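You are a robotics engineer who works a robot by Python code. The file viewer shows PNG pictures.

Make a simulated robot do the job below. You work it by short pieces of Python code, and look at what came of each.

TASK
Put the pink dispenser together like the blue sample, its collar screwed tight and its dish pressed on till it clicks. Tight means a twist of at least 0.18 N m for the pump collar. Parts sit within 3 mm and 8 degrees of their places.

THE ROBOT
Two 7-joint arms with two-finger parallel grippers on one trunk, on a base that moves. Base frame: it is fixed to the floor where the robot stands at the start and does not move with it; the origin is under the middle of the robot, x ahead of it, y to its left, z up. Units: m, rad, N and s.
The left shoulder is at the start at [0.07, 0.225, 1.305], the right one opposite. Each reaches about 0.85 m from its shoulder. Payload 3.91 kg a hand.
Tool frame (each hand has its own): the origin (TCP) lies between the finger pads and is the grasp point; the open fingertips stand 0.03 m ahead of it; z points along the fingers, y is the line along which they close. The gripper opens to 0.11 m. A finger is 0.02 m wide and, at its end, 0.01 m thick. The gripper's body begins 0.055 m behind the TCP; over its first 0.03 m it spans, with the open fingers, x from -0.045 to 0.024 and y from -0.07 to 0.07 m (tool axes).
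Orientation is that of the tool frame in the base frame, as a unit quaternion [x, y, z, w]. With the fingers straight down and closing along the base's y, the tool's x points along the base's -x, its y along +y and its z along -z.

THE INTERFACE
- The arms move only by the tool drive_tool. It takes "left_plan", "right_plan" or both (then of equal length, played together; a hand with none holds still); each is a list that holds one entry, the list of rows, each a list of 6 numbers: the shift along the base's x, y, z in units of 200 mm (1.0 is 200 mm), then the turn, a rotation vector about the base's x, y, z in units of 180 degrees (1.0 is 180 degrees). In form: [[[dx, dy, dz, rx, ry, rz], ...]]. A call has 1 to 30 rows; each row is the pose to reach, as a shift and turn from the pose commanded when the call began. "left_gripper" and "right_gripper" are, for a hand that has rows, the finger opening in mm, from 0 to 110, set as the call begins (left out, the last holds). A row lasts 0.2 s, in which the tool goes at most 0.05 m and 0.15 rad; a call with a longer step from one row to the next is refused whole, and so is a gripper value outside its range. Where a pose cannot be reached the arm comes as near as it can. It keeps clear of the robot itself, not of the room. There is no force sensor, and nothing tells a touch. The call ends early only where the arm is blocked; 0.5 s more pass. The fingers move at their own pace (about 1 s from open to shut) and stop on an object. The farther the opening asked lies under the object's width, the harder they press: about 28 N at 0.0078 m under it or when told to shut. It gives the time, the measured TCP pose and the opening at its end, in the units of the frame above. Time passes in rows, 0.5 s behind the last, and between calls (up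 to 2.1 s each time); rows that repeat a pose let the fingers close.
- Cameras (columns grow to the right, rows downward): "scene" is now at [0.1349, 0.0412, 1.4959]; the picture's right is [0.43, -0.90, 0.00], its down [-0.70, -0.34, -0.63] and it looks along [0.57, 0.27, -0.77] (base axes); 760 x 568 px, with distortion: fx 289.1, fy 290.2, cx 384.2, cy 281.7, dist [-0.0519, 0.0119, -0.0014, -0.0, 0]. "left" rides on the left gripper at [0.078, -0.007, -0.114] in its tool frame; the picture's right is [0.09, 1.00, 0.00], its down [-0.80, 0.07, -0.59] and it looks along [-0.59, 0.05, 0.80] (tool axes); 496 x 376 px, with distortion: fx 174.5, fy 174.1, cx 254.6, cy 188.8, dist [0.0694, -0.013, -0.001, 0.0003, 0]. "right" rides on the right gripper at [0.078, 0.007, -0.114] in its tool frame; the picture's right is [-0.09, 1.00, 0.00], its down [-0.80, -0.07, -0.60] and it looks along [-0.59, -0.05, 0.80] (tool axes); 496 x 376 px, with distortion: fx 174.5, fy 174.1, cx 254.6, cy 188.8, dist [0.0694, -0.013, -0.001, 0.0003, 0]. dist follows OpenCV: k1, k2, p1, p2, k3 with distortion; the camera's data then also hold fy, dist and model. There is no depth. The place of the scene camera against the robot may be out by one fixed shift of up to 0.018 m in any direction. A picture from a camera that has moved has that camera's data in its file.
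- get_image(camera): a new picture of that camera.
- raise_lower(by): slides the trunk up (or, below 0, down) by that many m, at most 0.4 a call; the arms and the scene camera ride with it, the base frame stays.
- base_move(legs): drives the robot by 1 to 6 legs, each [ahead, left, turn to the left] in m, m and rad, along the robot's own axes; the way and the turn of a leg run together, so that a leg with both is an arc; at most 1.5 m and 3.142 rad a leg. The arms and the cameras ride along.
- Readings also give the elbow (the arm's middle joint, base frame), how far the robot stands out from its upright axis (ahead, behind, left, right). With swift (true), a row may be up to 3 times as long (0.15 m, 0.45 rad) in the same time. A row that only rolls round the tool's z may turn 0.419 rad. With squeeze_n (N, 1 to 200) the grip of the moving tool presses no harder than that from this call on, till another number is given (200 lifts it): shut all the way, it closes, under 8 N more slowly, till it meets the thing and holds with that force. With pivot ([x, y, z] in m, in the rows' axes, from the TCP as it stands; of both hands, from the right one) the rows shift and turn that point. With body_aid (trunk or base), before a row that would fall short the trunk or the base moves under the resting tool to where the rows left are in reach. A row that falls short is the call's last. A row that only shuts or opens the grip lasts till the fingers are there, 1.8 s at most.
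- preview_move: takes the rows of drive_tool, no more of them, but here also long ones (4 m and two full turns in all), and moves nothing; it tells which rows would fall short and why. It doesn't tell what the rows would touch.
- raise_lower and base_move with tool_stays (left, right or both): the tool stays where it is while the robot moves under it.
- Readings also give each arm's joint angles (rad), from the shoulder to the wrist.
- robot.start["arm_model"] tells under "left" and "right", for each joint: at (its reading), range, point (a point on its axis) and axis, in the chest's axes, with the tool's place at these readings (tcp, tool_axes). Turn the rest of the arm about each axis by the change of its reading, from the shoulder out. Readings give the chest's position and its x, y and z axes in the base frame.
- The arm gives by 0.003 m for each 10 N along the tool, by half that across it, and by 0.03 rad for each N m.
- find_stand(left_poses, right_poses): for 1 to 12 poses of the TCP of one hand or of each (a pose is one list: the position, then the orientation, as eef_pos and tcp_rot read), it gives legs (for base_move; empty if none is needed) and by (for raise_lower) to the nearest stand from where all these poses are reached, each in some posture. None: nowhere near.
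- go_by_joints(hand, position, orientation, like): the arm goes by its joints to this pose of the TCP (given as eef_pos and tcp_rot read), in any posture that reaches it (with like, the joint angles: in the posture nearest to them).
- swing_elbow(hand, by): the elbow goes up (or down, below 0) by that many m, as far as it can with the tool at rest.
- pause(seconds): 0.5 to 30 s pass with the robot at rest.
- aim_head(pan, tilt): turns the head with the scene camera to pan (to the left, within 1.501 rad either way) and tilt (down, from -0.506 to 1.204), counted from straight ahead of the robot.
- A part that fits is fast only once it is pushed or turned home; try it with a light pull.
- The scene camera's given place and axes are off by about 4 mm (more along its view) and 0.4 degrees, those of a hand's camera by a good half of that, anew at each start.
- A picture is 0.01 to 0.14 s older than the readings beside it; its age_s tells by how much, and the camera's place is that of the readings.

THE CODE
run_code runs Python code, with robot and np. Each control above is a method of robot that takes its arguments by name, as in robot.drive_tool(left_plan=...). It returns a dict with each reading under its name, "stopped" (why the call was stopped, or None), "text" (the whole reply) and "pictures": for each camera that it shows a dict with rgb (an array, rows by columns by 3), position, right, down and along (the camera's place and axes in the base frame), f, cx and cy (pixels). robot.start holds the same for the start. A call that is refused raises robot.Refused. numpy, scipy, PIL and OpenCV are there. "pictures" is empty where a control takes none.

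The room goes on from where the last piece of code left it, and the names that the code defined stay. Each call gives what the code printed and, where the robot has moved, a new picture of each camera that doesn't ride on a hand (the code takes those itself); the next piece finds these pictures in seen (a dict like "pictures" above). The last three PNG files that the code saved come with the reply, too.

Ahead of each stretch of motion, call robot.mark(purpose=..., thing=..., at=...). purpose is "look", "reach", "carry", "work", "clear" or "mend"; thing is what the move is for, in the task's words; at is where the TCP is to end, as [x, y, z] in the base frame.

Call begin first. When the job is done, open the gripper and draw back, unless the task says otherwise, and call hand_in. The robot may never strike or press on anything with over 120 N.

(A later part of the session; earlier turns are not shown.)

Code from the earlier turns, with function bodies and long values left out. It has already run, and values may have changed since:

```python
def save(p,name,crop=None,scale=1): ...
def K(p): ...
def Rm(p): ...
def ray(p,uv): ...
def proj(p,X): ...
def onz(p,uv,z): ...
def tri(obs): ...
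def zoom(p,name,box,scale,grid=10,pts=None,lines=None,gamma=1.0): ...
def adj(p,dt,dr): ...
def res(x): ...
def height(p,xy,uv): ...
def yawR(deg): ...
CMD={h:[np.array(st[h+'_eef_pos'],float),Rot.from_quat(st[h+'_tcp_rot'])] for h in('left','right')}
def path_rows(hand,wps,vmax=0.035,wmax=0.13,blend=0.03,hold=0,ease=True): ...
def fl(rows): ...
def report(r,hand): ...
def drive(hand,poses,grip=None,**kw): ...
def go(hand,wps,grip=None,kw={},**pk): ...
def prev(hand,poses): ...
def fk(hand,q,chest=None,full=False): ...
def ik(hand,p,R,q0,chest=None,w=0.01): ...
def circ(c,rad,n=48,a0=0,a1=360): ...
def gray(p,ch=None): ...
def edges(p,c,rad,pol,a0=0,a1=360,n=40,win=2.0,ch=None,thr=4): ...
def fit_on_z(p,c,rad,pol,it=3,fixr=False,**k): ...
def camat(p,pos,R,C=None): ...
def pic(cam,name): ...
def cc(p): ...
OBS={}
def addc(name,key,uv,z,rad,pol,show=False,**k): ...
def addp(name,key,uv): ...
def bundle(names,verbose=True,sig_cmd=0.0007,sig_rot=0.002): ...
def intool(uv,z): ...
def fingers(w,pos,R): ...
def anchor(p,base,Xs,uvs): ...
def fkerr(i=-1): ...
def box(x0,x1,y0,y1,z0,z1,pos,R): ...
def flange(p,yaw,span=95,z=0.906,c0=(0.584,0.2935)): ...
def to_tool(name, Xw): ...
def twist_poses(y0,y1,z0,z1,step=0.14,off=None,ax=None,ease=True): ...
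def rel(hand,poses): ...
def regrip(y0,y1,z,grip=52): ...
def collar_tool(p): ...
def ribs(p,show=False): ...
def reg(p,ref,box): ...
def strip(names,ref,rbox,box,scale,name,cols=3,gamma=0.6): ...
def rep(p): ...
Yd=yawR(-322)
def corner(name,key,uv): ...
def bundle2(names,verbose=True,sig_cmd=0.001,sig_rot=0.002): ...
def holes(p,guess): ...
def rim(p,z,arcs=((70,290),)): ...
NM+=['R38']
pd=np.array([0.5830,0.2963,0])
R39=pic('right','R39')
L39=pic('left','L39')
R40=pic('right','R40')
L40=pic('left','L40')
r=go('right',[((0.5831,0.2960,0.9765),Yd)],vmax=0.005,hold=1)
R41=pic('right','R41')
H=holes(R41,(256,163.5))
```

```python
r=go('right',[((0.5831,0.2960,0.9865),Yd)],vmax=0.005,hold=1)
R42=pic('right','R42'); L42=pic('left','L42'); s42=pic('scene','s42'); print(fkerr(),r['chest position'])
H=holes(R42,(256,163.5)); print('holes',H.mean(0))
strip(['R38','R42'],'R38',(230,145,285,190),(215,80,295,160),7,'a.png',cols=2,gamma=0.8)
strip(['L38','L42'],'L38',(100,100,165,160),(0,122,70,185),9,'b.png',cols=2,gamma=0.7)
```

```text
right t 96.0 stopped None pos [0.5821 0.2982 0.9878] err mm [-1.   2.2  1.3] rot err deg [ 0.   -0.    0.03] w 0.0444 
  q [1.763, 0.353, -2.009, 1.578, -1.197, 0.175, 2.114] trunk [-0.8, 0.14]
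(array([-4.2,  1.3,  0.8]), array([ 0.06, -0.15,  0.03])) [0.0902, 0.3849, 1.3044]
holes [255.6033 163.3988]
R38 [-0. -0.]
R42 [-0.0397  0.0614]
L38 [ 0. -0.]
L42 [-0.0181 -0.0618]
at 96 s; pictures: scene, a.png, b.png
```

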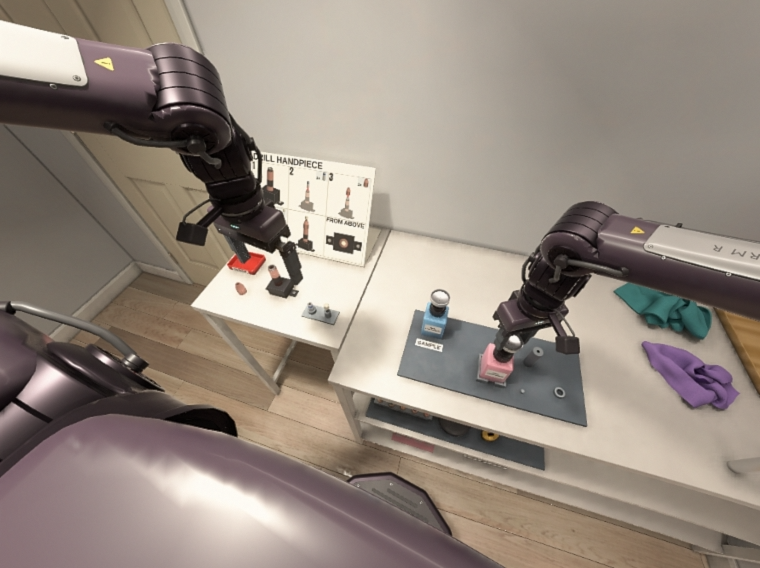

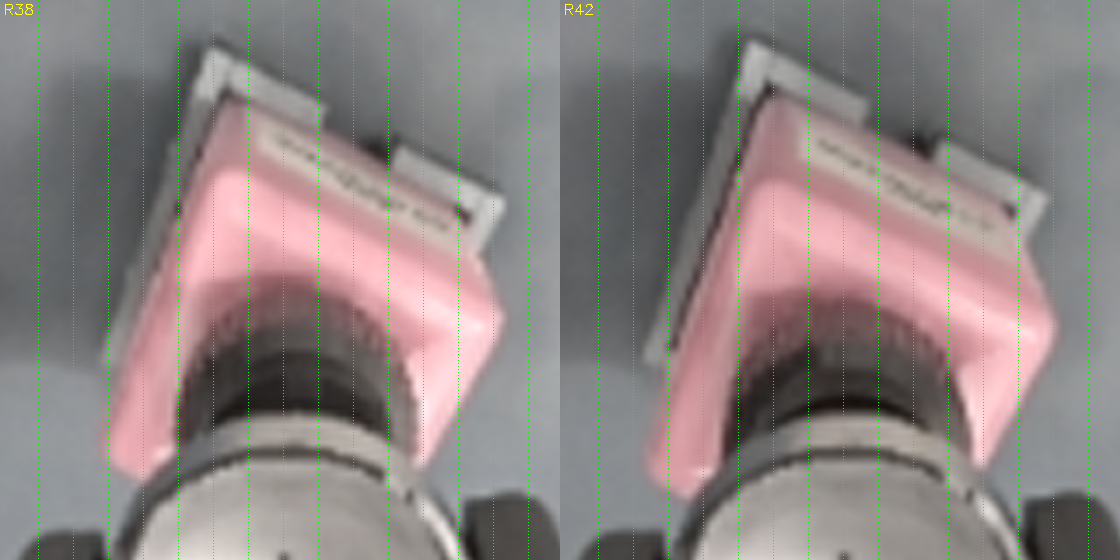

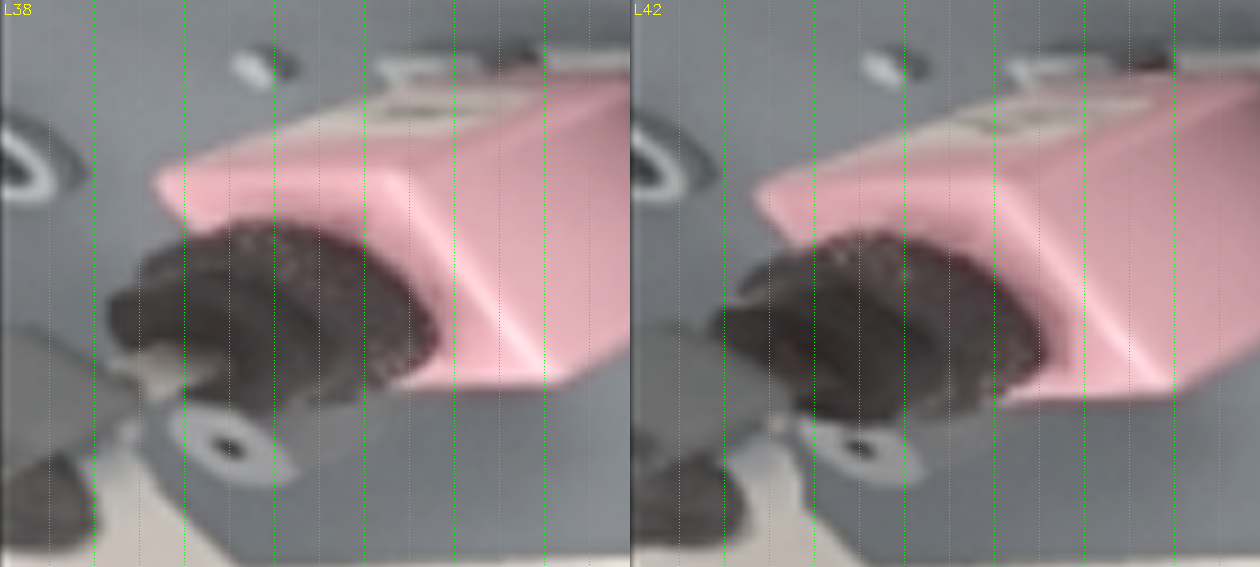

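```python
r=go('right',[((0.5833,0.2953,0.9680),Yd)],vmax=0.006)
R43=pic('right','R43'); L43=pic('left','L43'); print(fkerr(),r['chest position'])
H=holes(R43,(256,163.5)); print('holes',H.mean(0))
strip(['R40','R43'],'R40',(230,145,285,190),(215,80,295,160),7,'a.png',cols=2,gamma=0.8)
strip(['L40','L43'],'L40',(100,100,165,160),(0,122,70,185),9,'b.png',cols=2,gamma=0.7)
```

```text
right t 97.4 stopped None pos [0.5824 0.2977 0.9724] err mm [-0.9  2.4  4.4] rot err deg [-0.07 -0.15  0.03] w 0.0444 
  q [1.738, 0.344, -2.039, 1.564, -1.159, 0.155, 2.112] trunk [-0.8, 0.14]
(array([-4.4,  0.4,  1. ]), array([ 0.01, -0.28, -0.  ])) [0.0902, 0.3848, 1.3067]
holes [255.6182 163.3825]
R40 [ 0. -0.]
R43 [-0.0212 -0.0009]
L40 [-0.  0.]
L43 [-0.0073  0.0918]
at 97 s; pictures: scene, a.png, b.png
```

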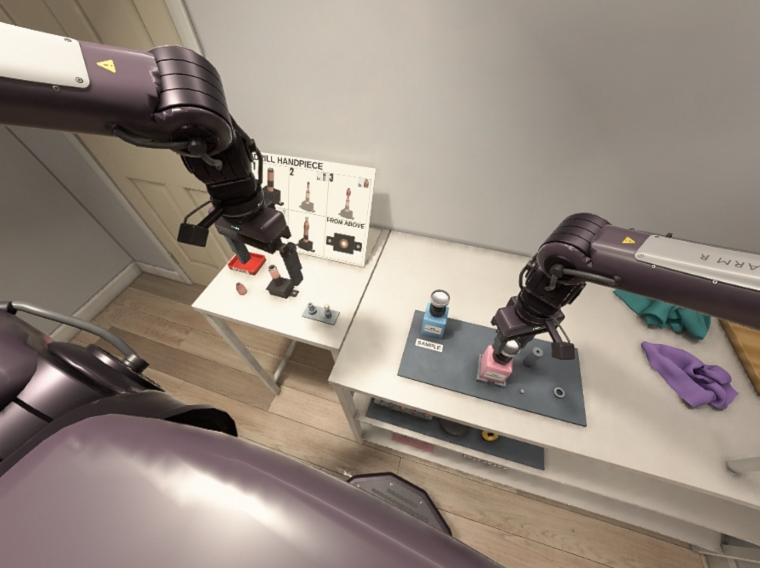

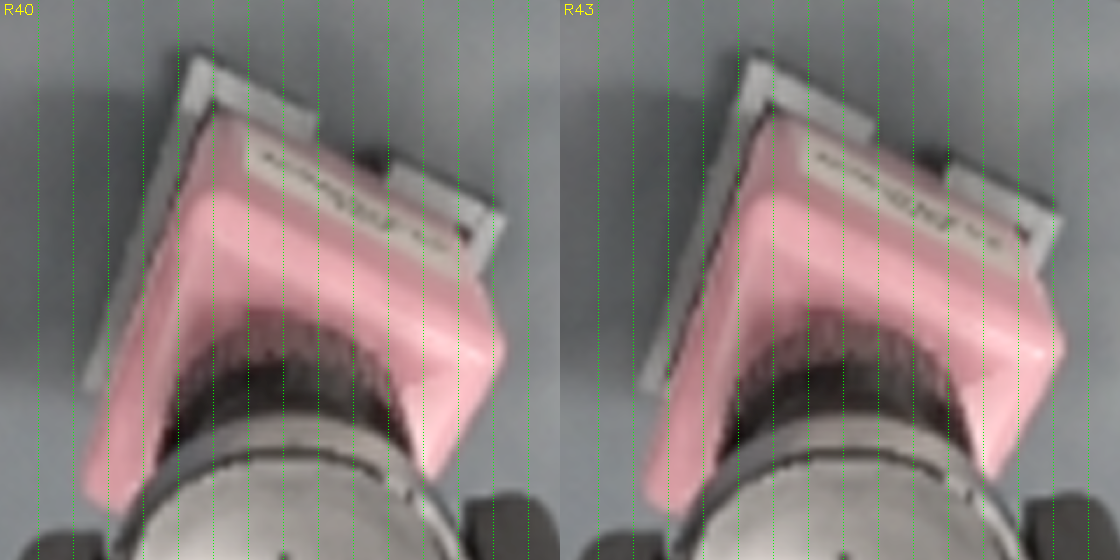

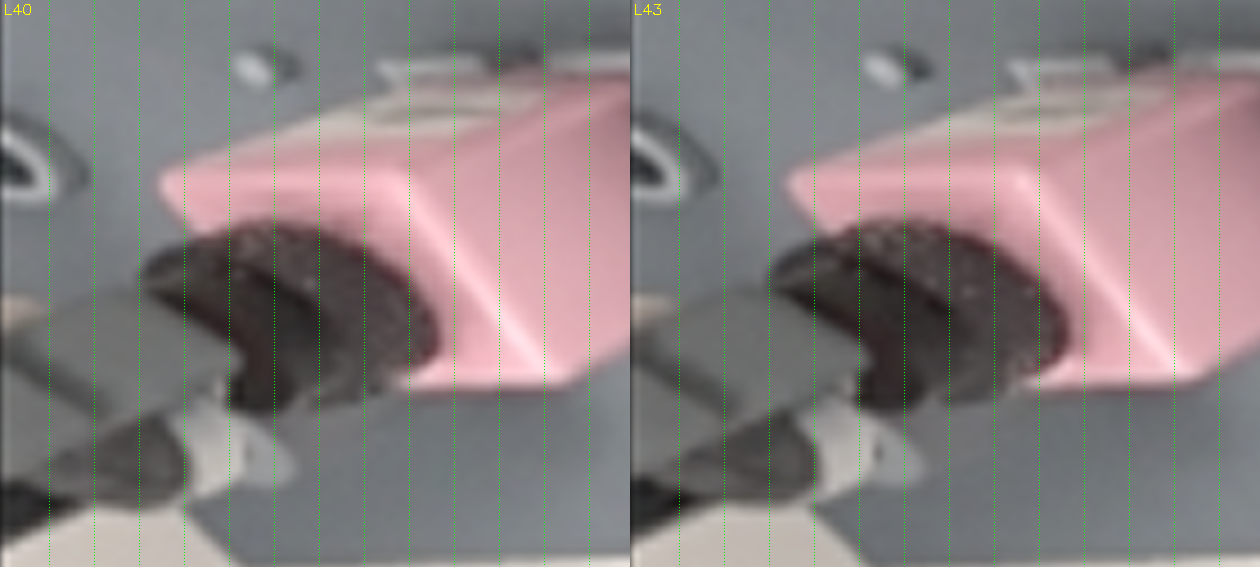

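```python
robot.mark(purpose='clear',thing='dish',at=[0.545,0.215,1.08])
p=CMD['right'][0].copy()+[0,0,0.003]
hold=[(p,Yd)]*4
CMDs=CMD['right']; CMD['right']=[p,Yd]; rest=path_rows('right',[((p[0],p[1],1.035),Yd),((0.545,0.215,1.08),Yd)],vmax=0.028,blend=0.025); CMD['right']=CMDs
r=drive('right',hold+rest,grip=90,squeeze_n=200)
R44=pic('right','R44'); L44=pic('left','L44'); s44=pic('scene','s44')
zoom(s44,'a.png',(395,275,600,430),6,gamma=0.8)
zoom(L44,'b.png',(0,105,180,215),7,gamma=0.7)
save(R44,'c.png',(130,50,400,230),4.5)
```

```text
right t 100.3 stopped None pos [0.5433 0.2173 1.0806] err mm [-1.7  2.3  0.6] rot err deg [-0.22 -0.07  0.03] w 0.0902 
  q [2.059, 0.651, -2.044, 1.897, -1.295, 0.305, 2.093] trunk [-0.8, 0.14]
at 100 s; pictures: scene, a.png, b.png, c.png
```

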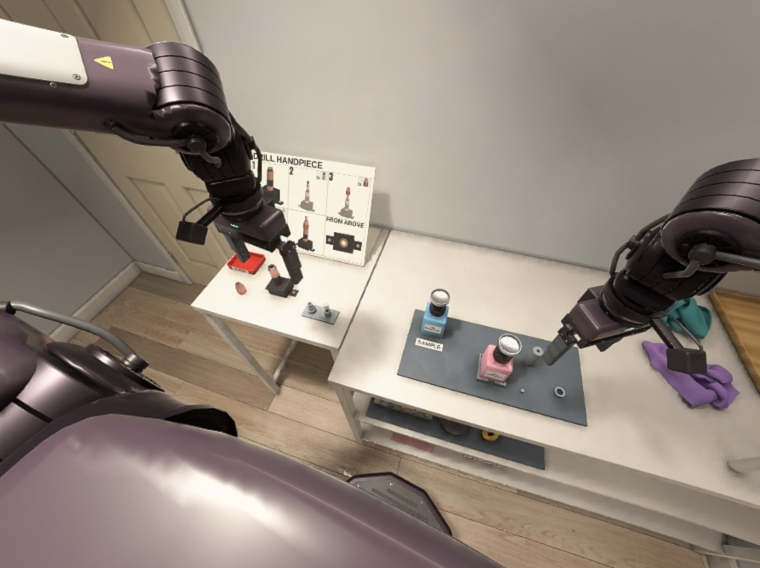

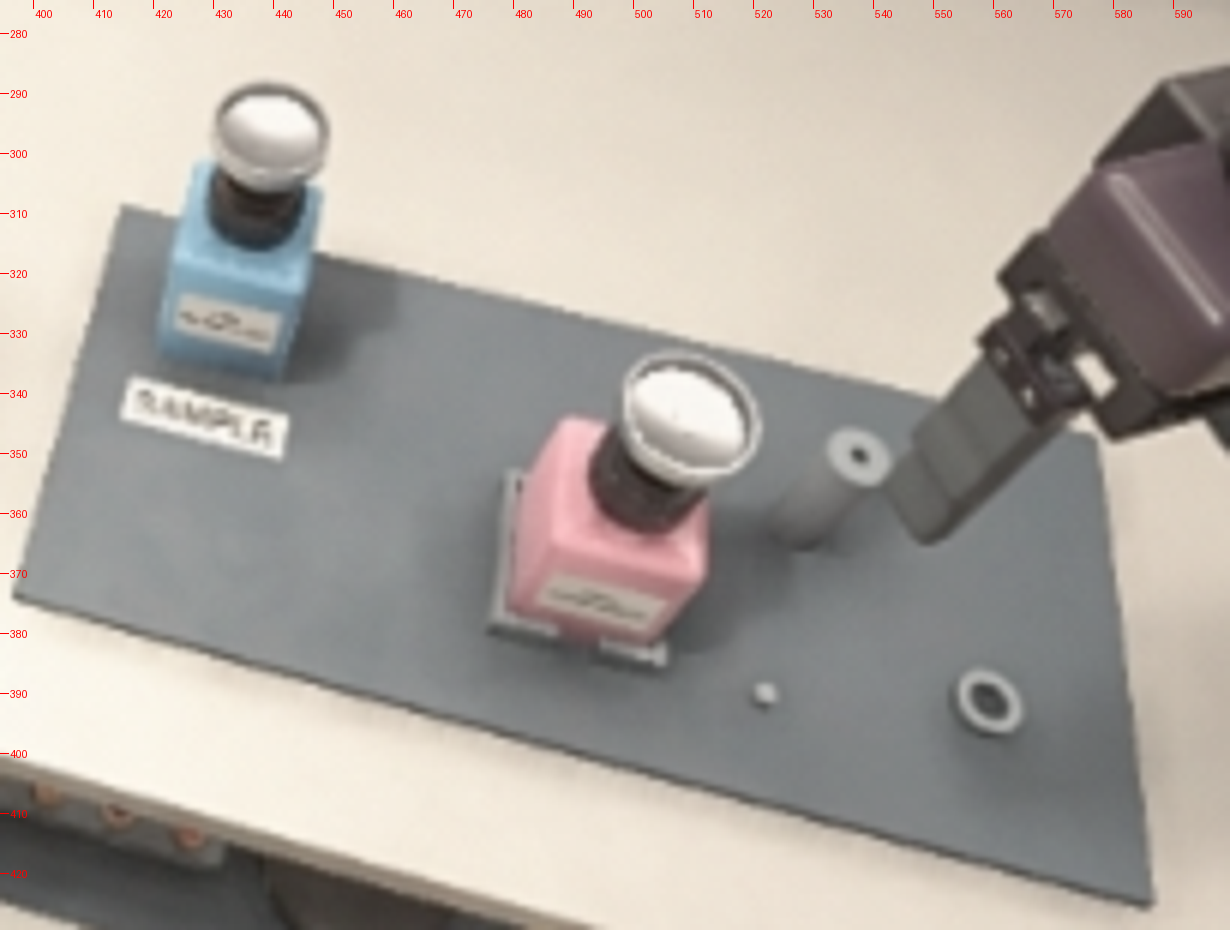

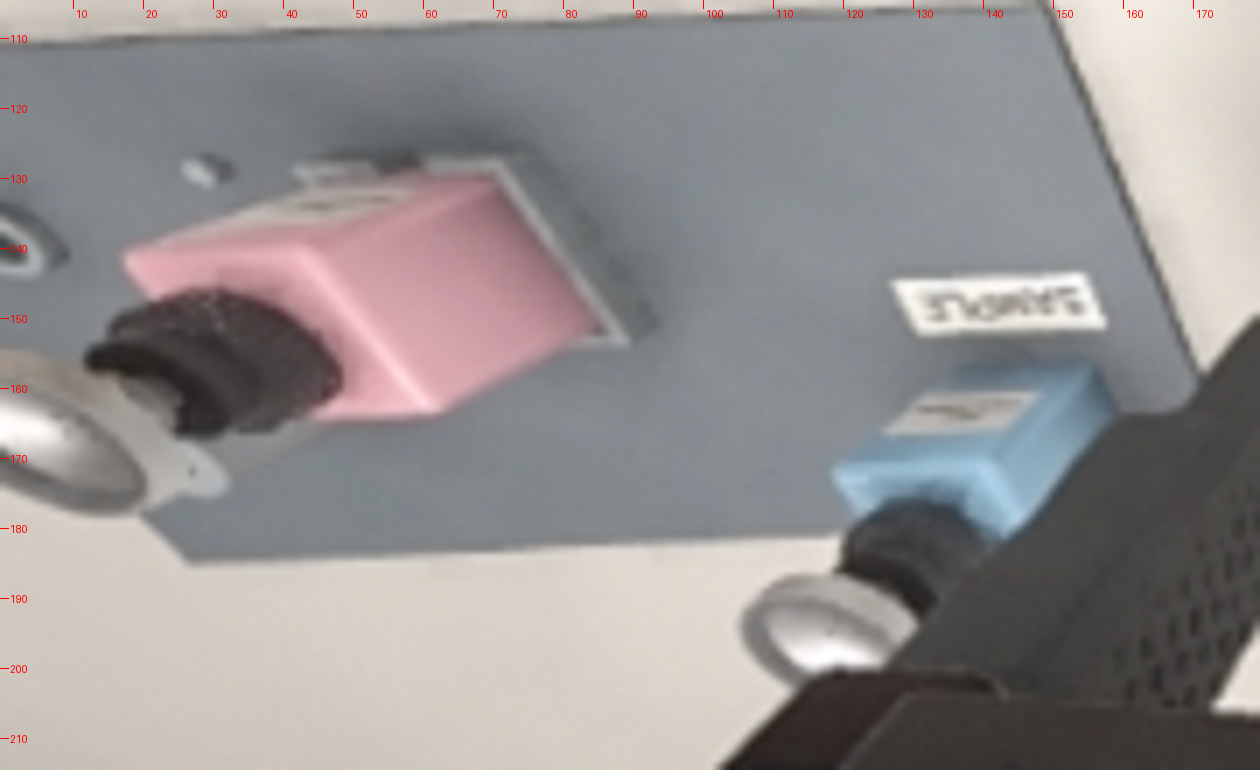

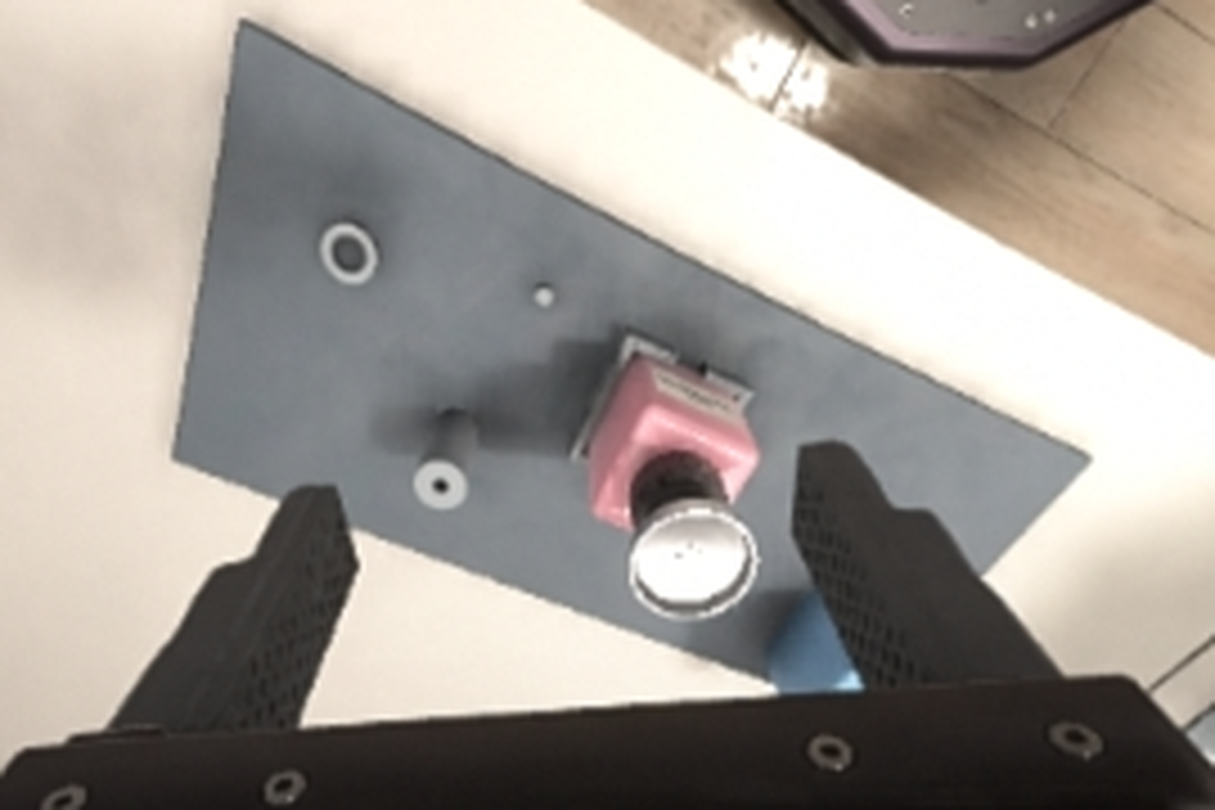

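```python
addp('R44','nest_fr',(268.7,123.7)); addp('R44','nest_fl',(297.2,137.4)); addp('R44','nest_br',(256.3,151.2)); addp('R44','mat_fr',(183.0,53.5)); addp('R44','mat_br',(168.0,151.5)); addp('R44','mat_fl',(372.5,151.3))
addc('R44','peg',(250.4,115.3),0.8135,0.0037,-1,win=1.5); addc('R44','stand',(227.4,157.4),0.871,0.0035,+1,win=1.5); addc('R44','ring',(207.0,105.7),0.814,0.012,-1,win=1.5)
addc('R44','pdish',(283.8,173.9),0.952,0.0233,-1,win=1.5,a0=-70,a1=130)
addc('s44','pdish',(509.7,343.8),0.952,0.0233,-1,win=1.2)
addc('s44','stand',(537.5,350.3),0.871,0.012,-1,win=1.2,a0=60,a1=300); addc('s44','ring',(559.2,391.3),0.814,0.012,-1,win=1.2); addp('s44','peg',(521.9,389.8))
addp('s44','sdish',(439.7,296.5)); addp('s44','mat_fl',(396.3,373.8)); addp('s44','mat_fr',(586.6,425.3)); addp('s44','mat_bl',(414.3,308.4)); addp('s44','nest_bl',(478.8,352.5))
X,CAM,_=bundle2(NM+['R44','s44'],verbose=False)
print('pink dish',X['pdish'],'sample dish',X['sdish'],'neck',X['mouth'])
LV=anchor(L44,CAM['L1'],np.array([X[k] for k in('mouth','stand','mat_br','peg')]),np.array([OBS[k]['L6'] for k in('mouth','stand','mat_br','peg')]))
zoom(LV,'a.png',(0,135,60,185),18,gamma=0.7,lines=[proj(LV,circ([X['mouth'][0],X['mouth'][1],z],rr)) for z,rr in((X['sdish'][2],0.023),(0.9235,0.0152))])
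```

```text
R44 peg [250.47 115.5 ] r 3.55 sd 0.16 40
R44 stand [227.43 157.49] r 3.05 sd 0.14 40
R44 ring [207.06 106.06] r 11.81 sd 0.16 40
R44 pdish [283.46 175.97] r 23.35 sd 0.25 40
s44 pdish [509.65 343.11] r 24.27 sd 0.5 40
s44 stand [537.67 350.58] r 11.89 sd 0.28 40
s44 ring [559.46 391.34] r 12.09 sd 0.22 40
cost 69.75840200562479 552 calib [ 0.1264  0.0006 -0.3814 -0.03    0.2402  0.1444] [0.4876 0.4315 0.6892 1.7096 1.9199 1.8643]
pink dish [0.5836 0.2951 0.9531] sample dish [0.638  0.4641 0.953 ] neck [0.5833 0.2947 0.9071]
at 100 s; pictures: a.png
```

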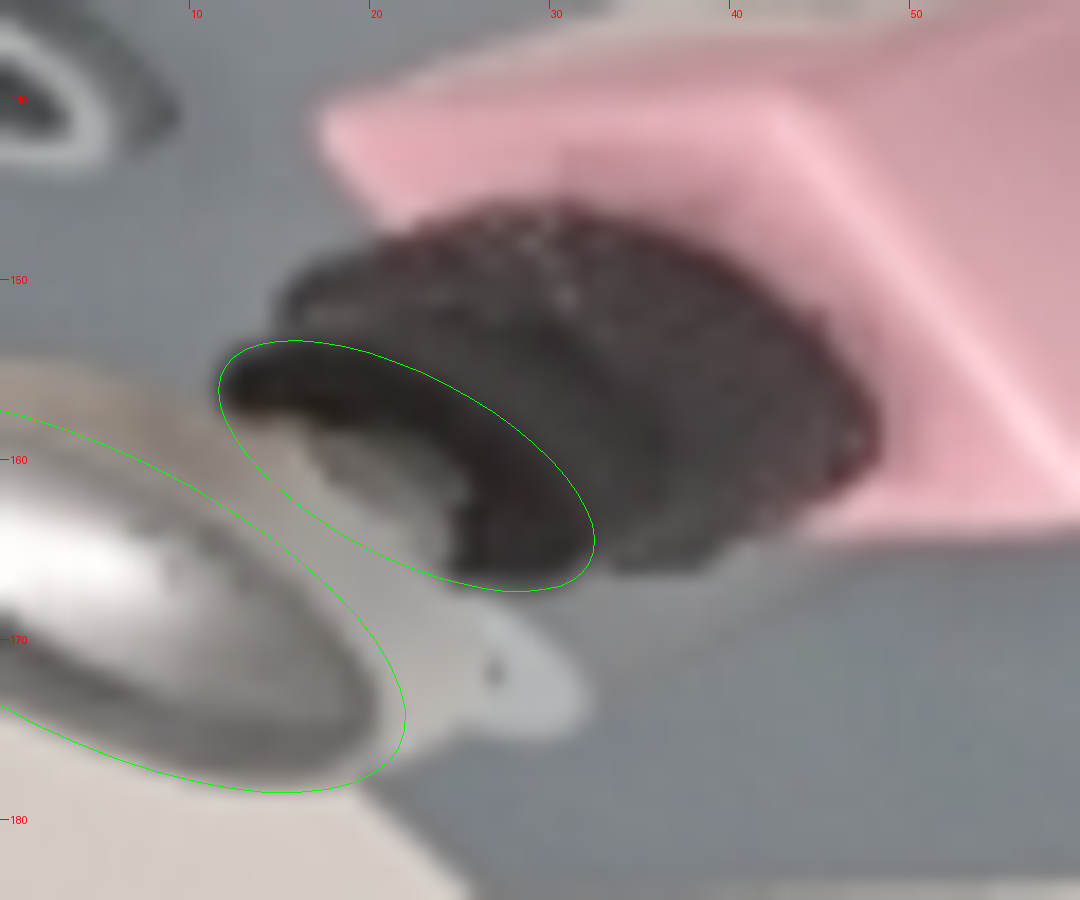

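Request:
hand_in()

```text
Handed in.
```

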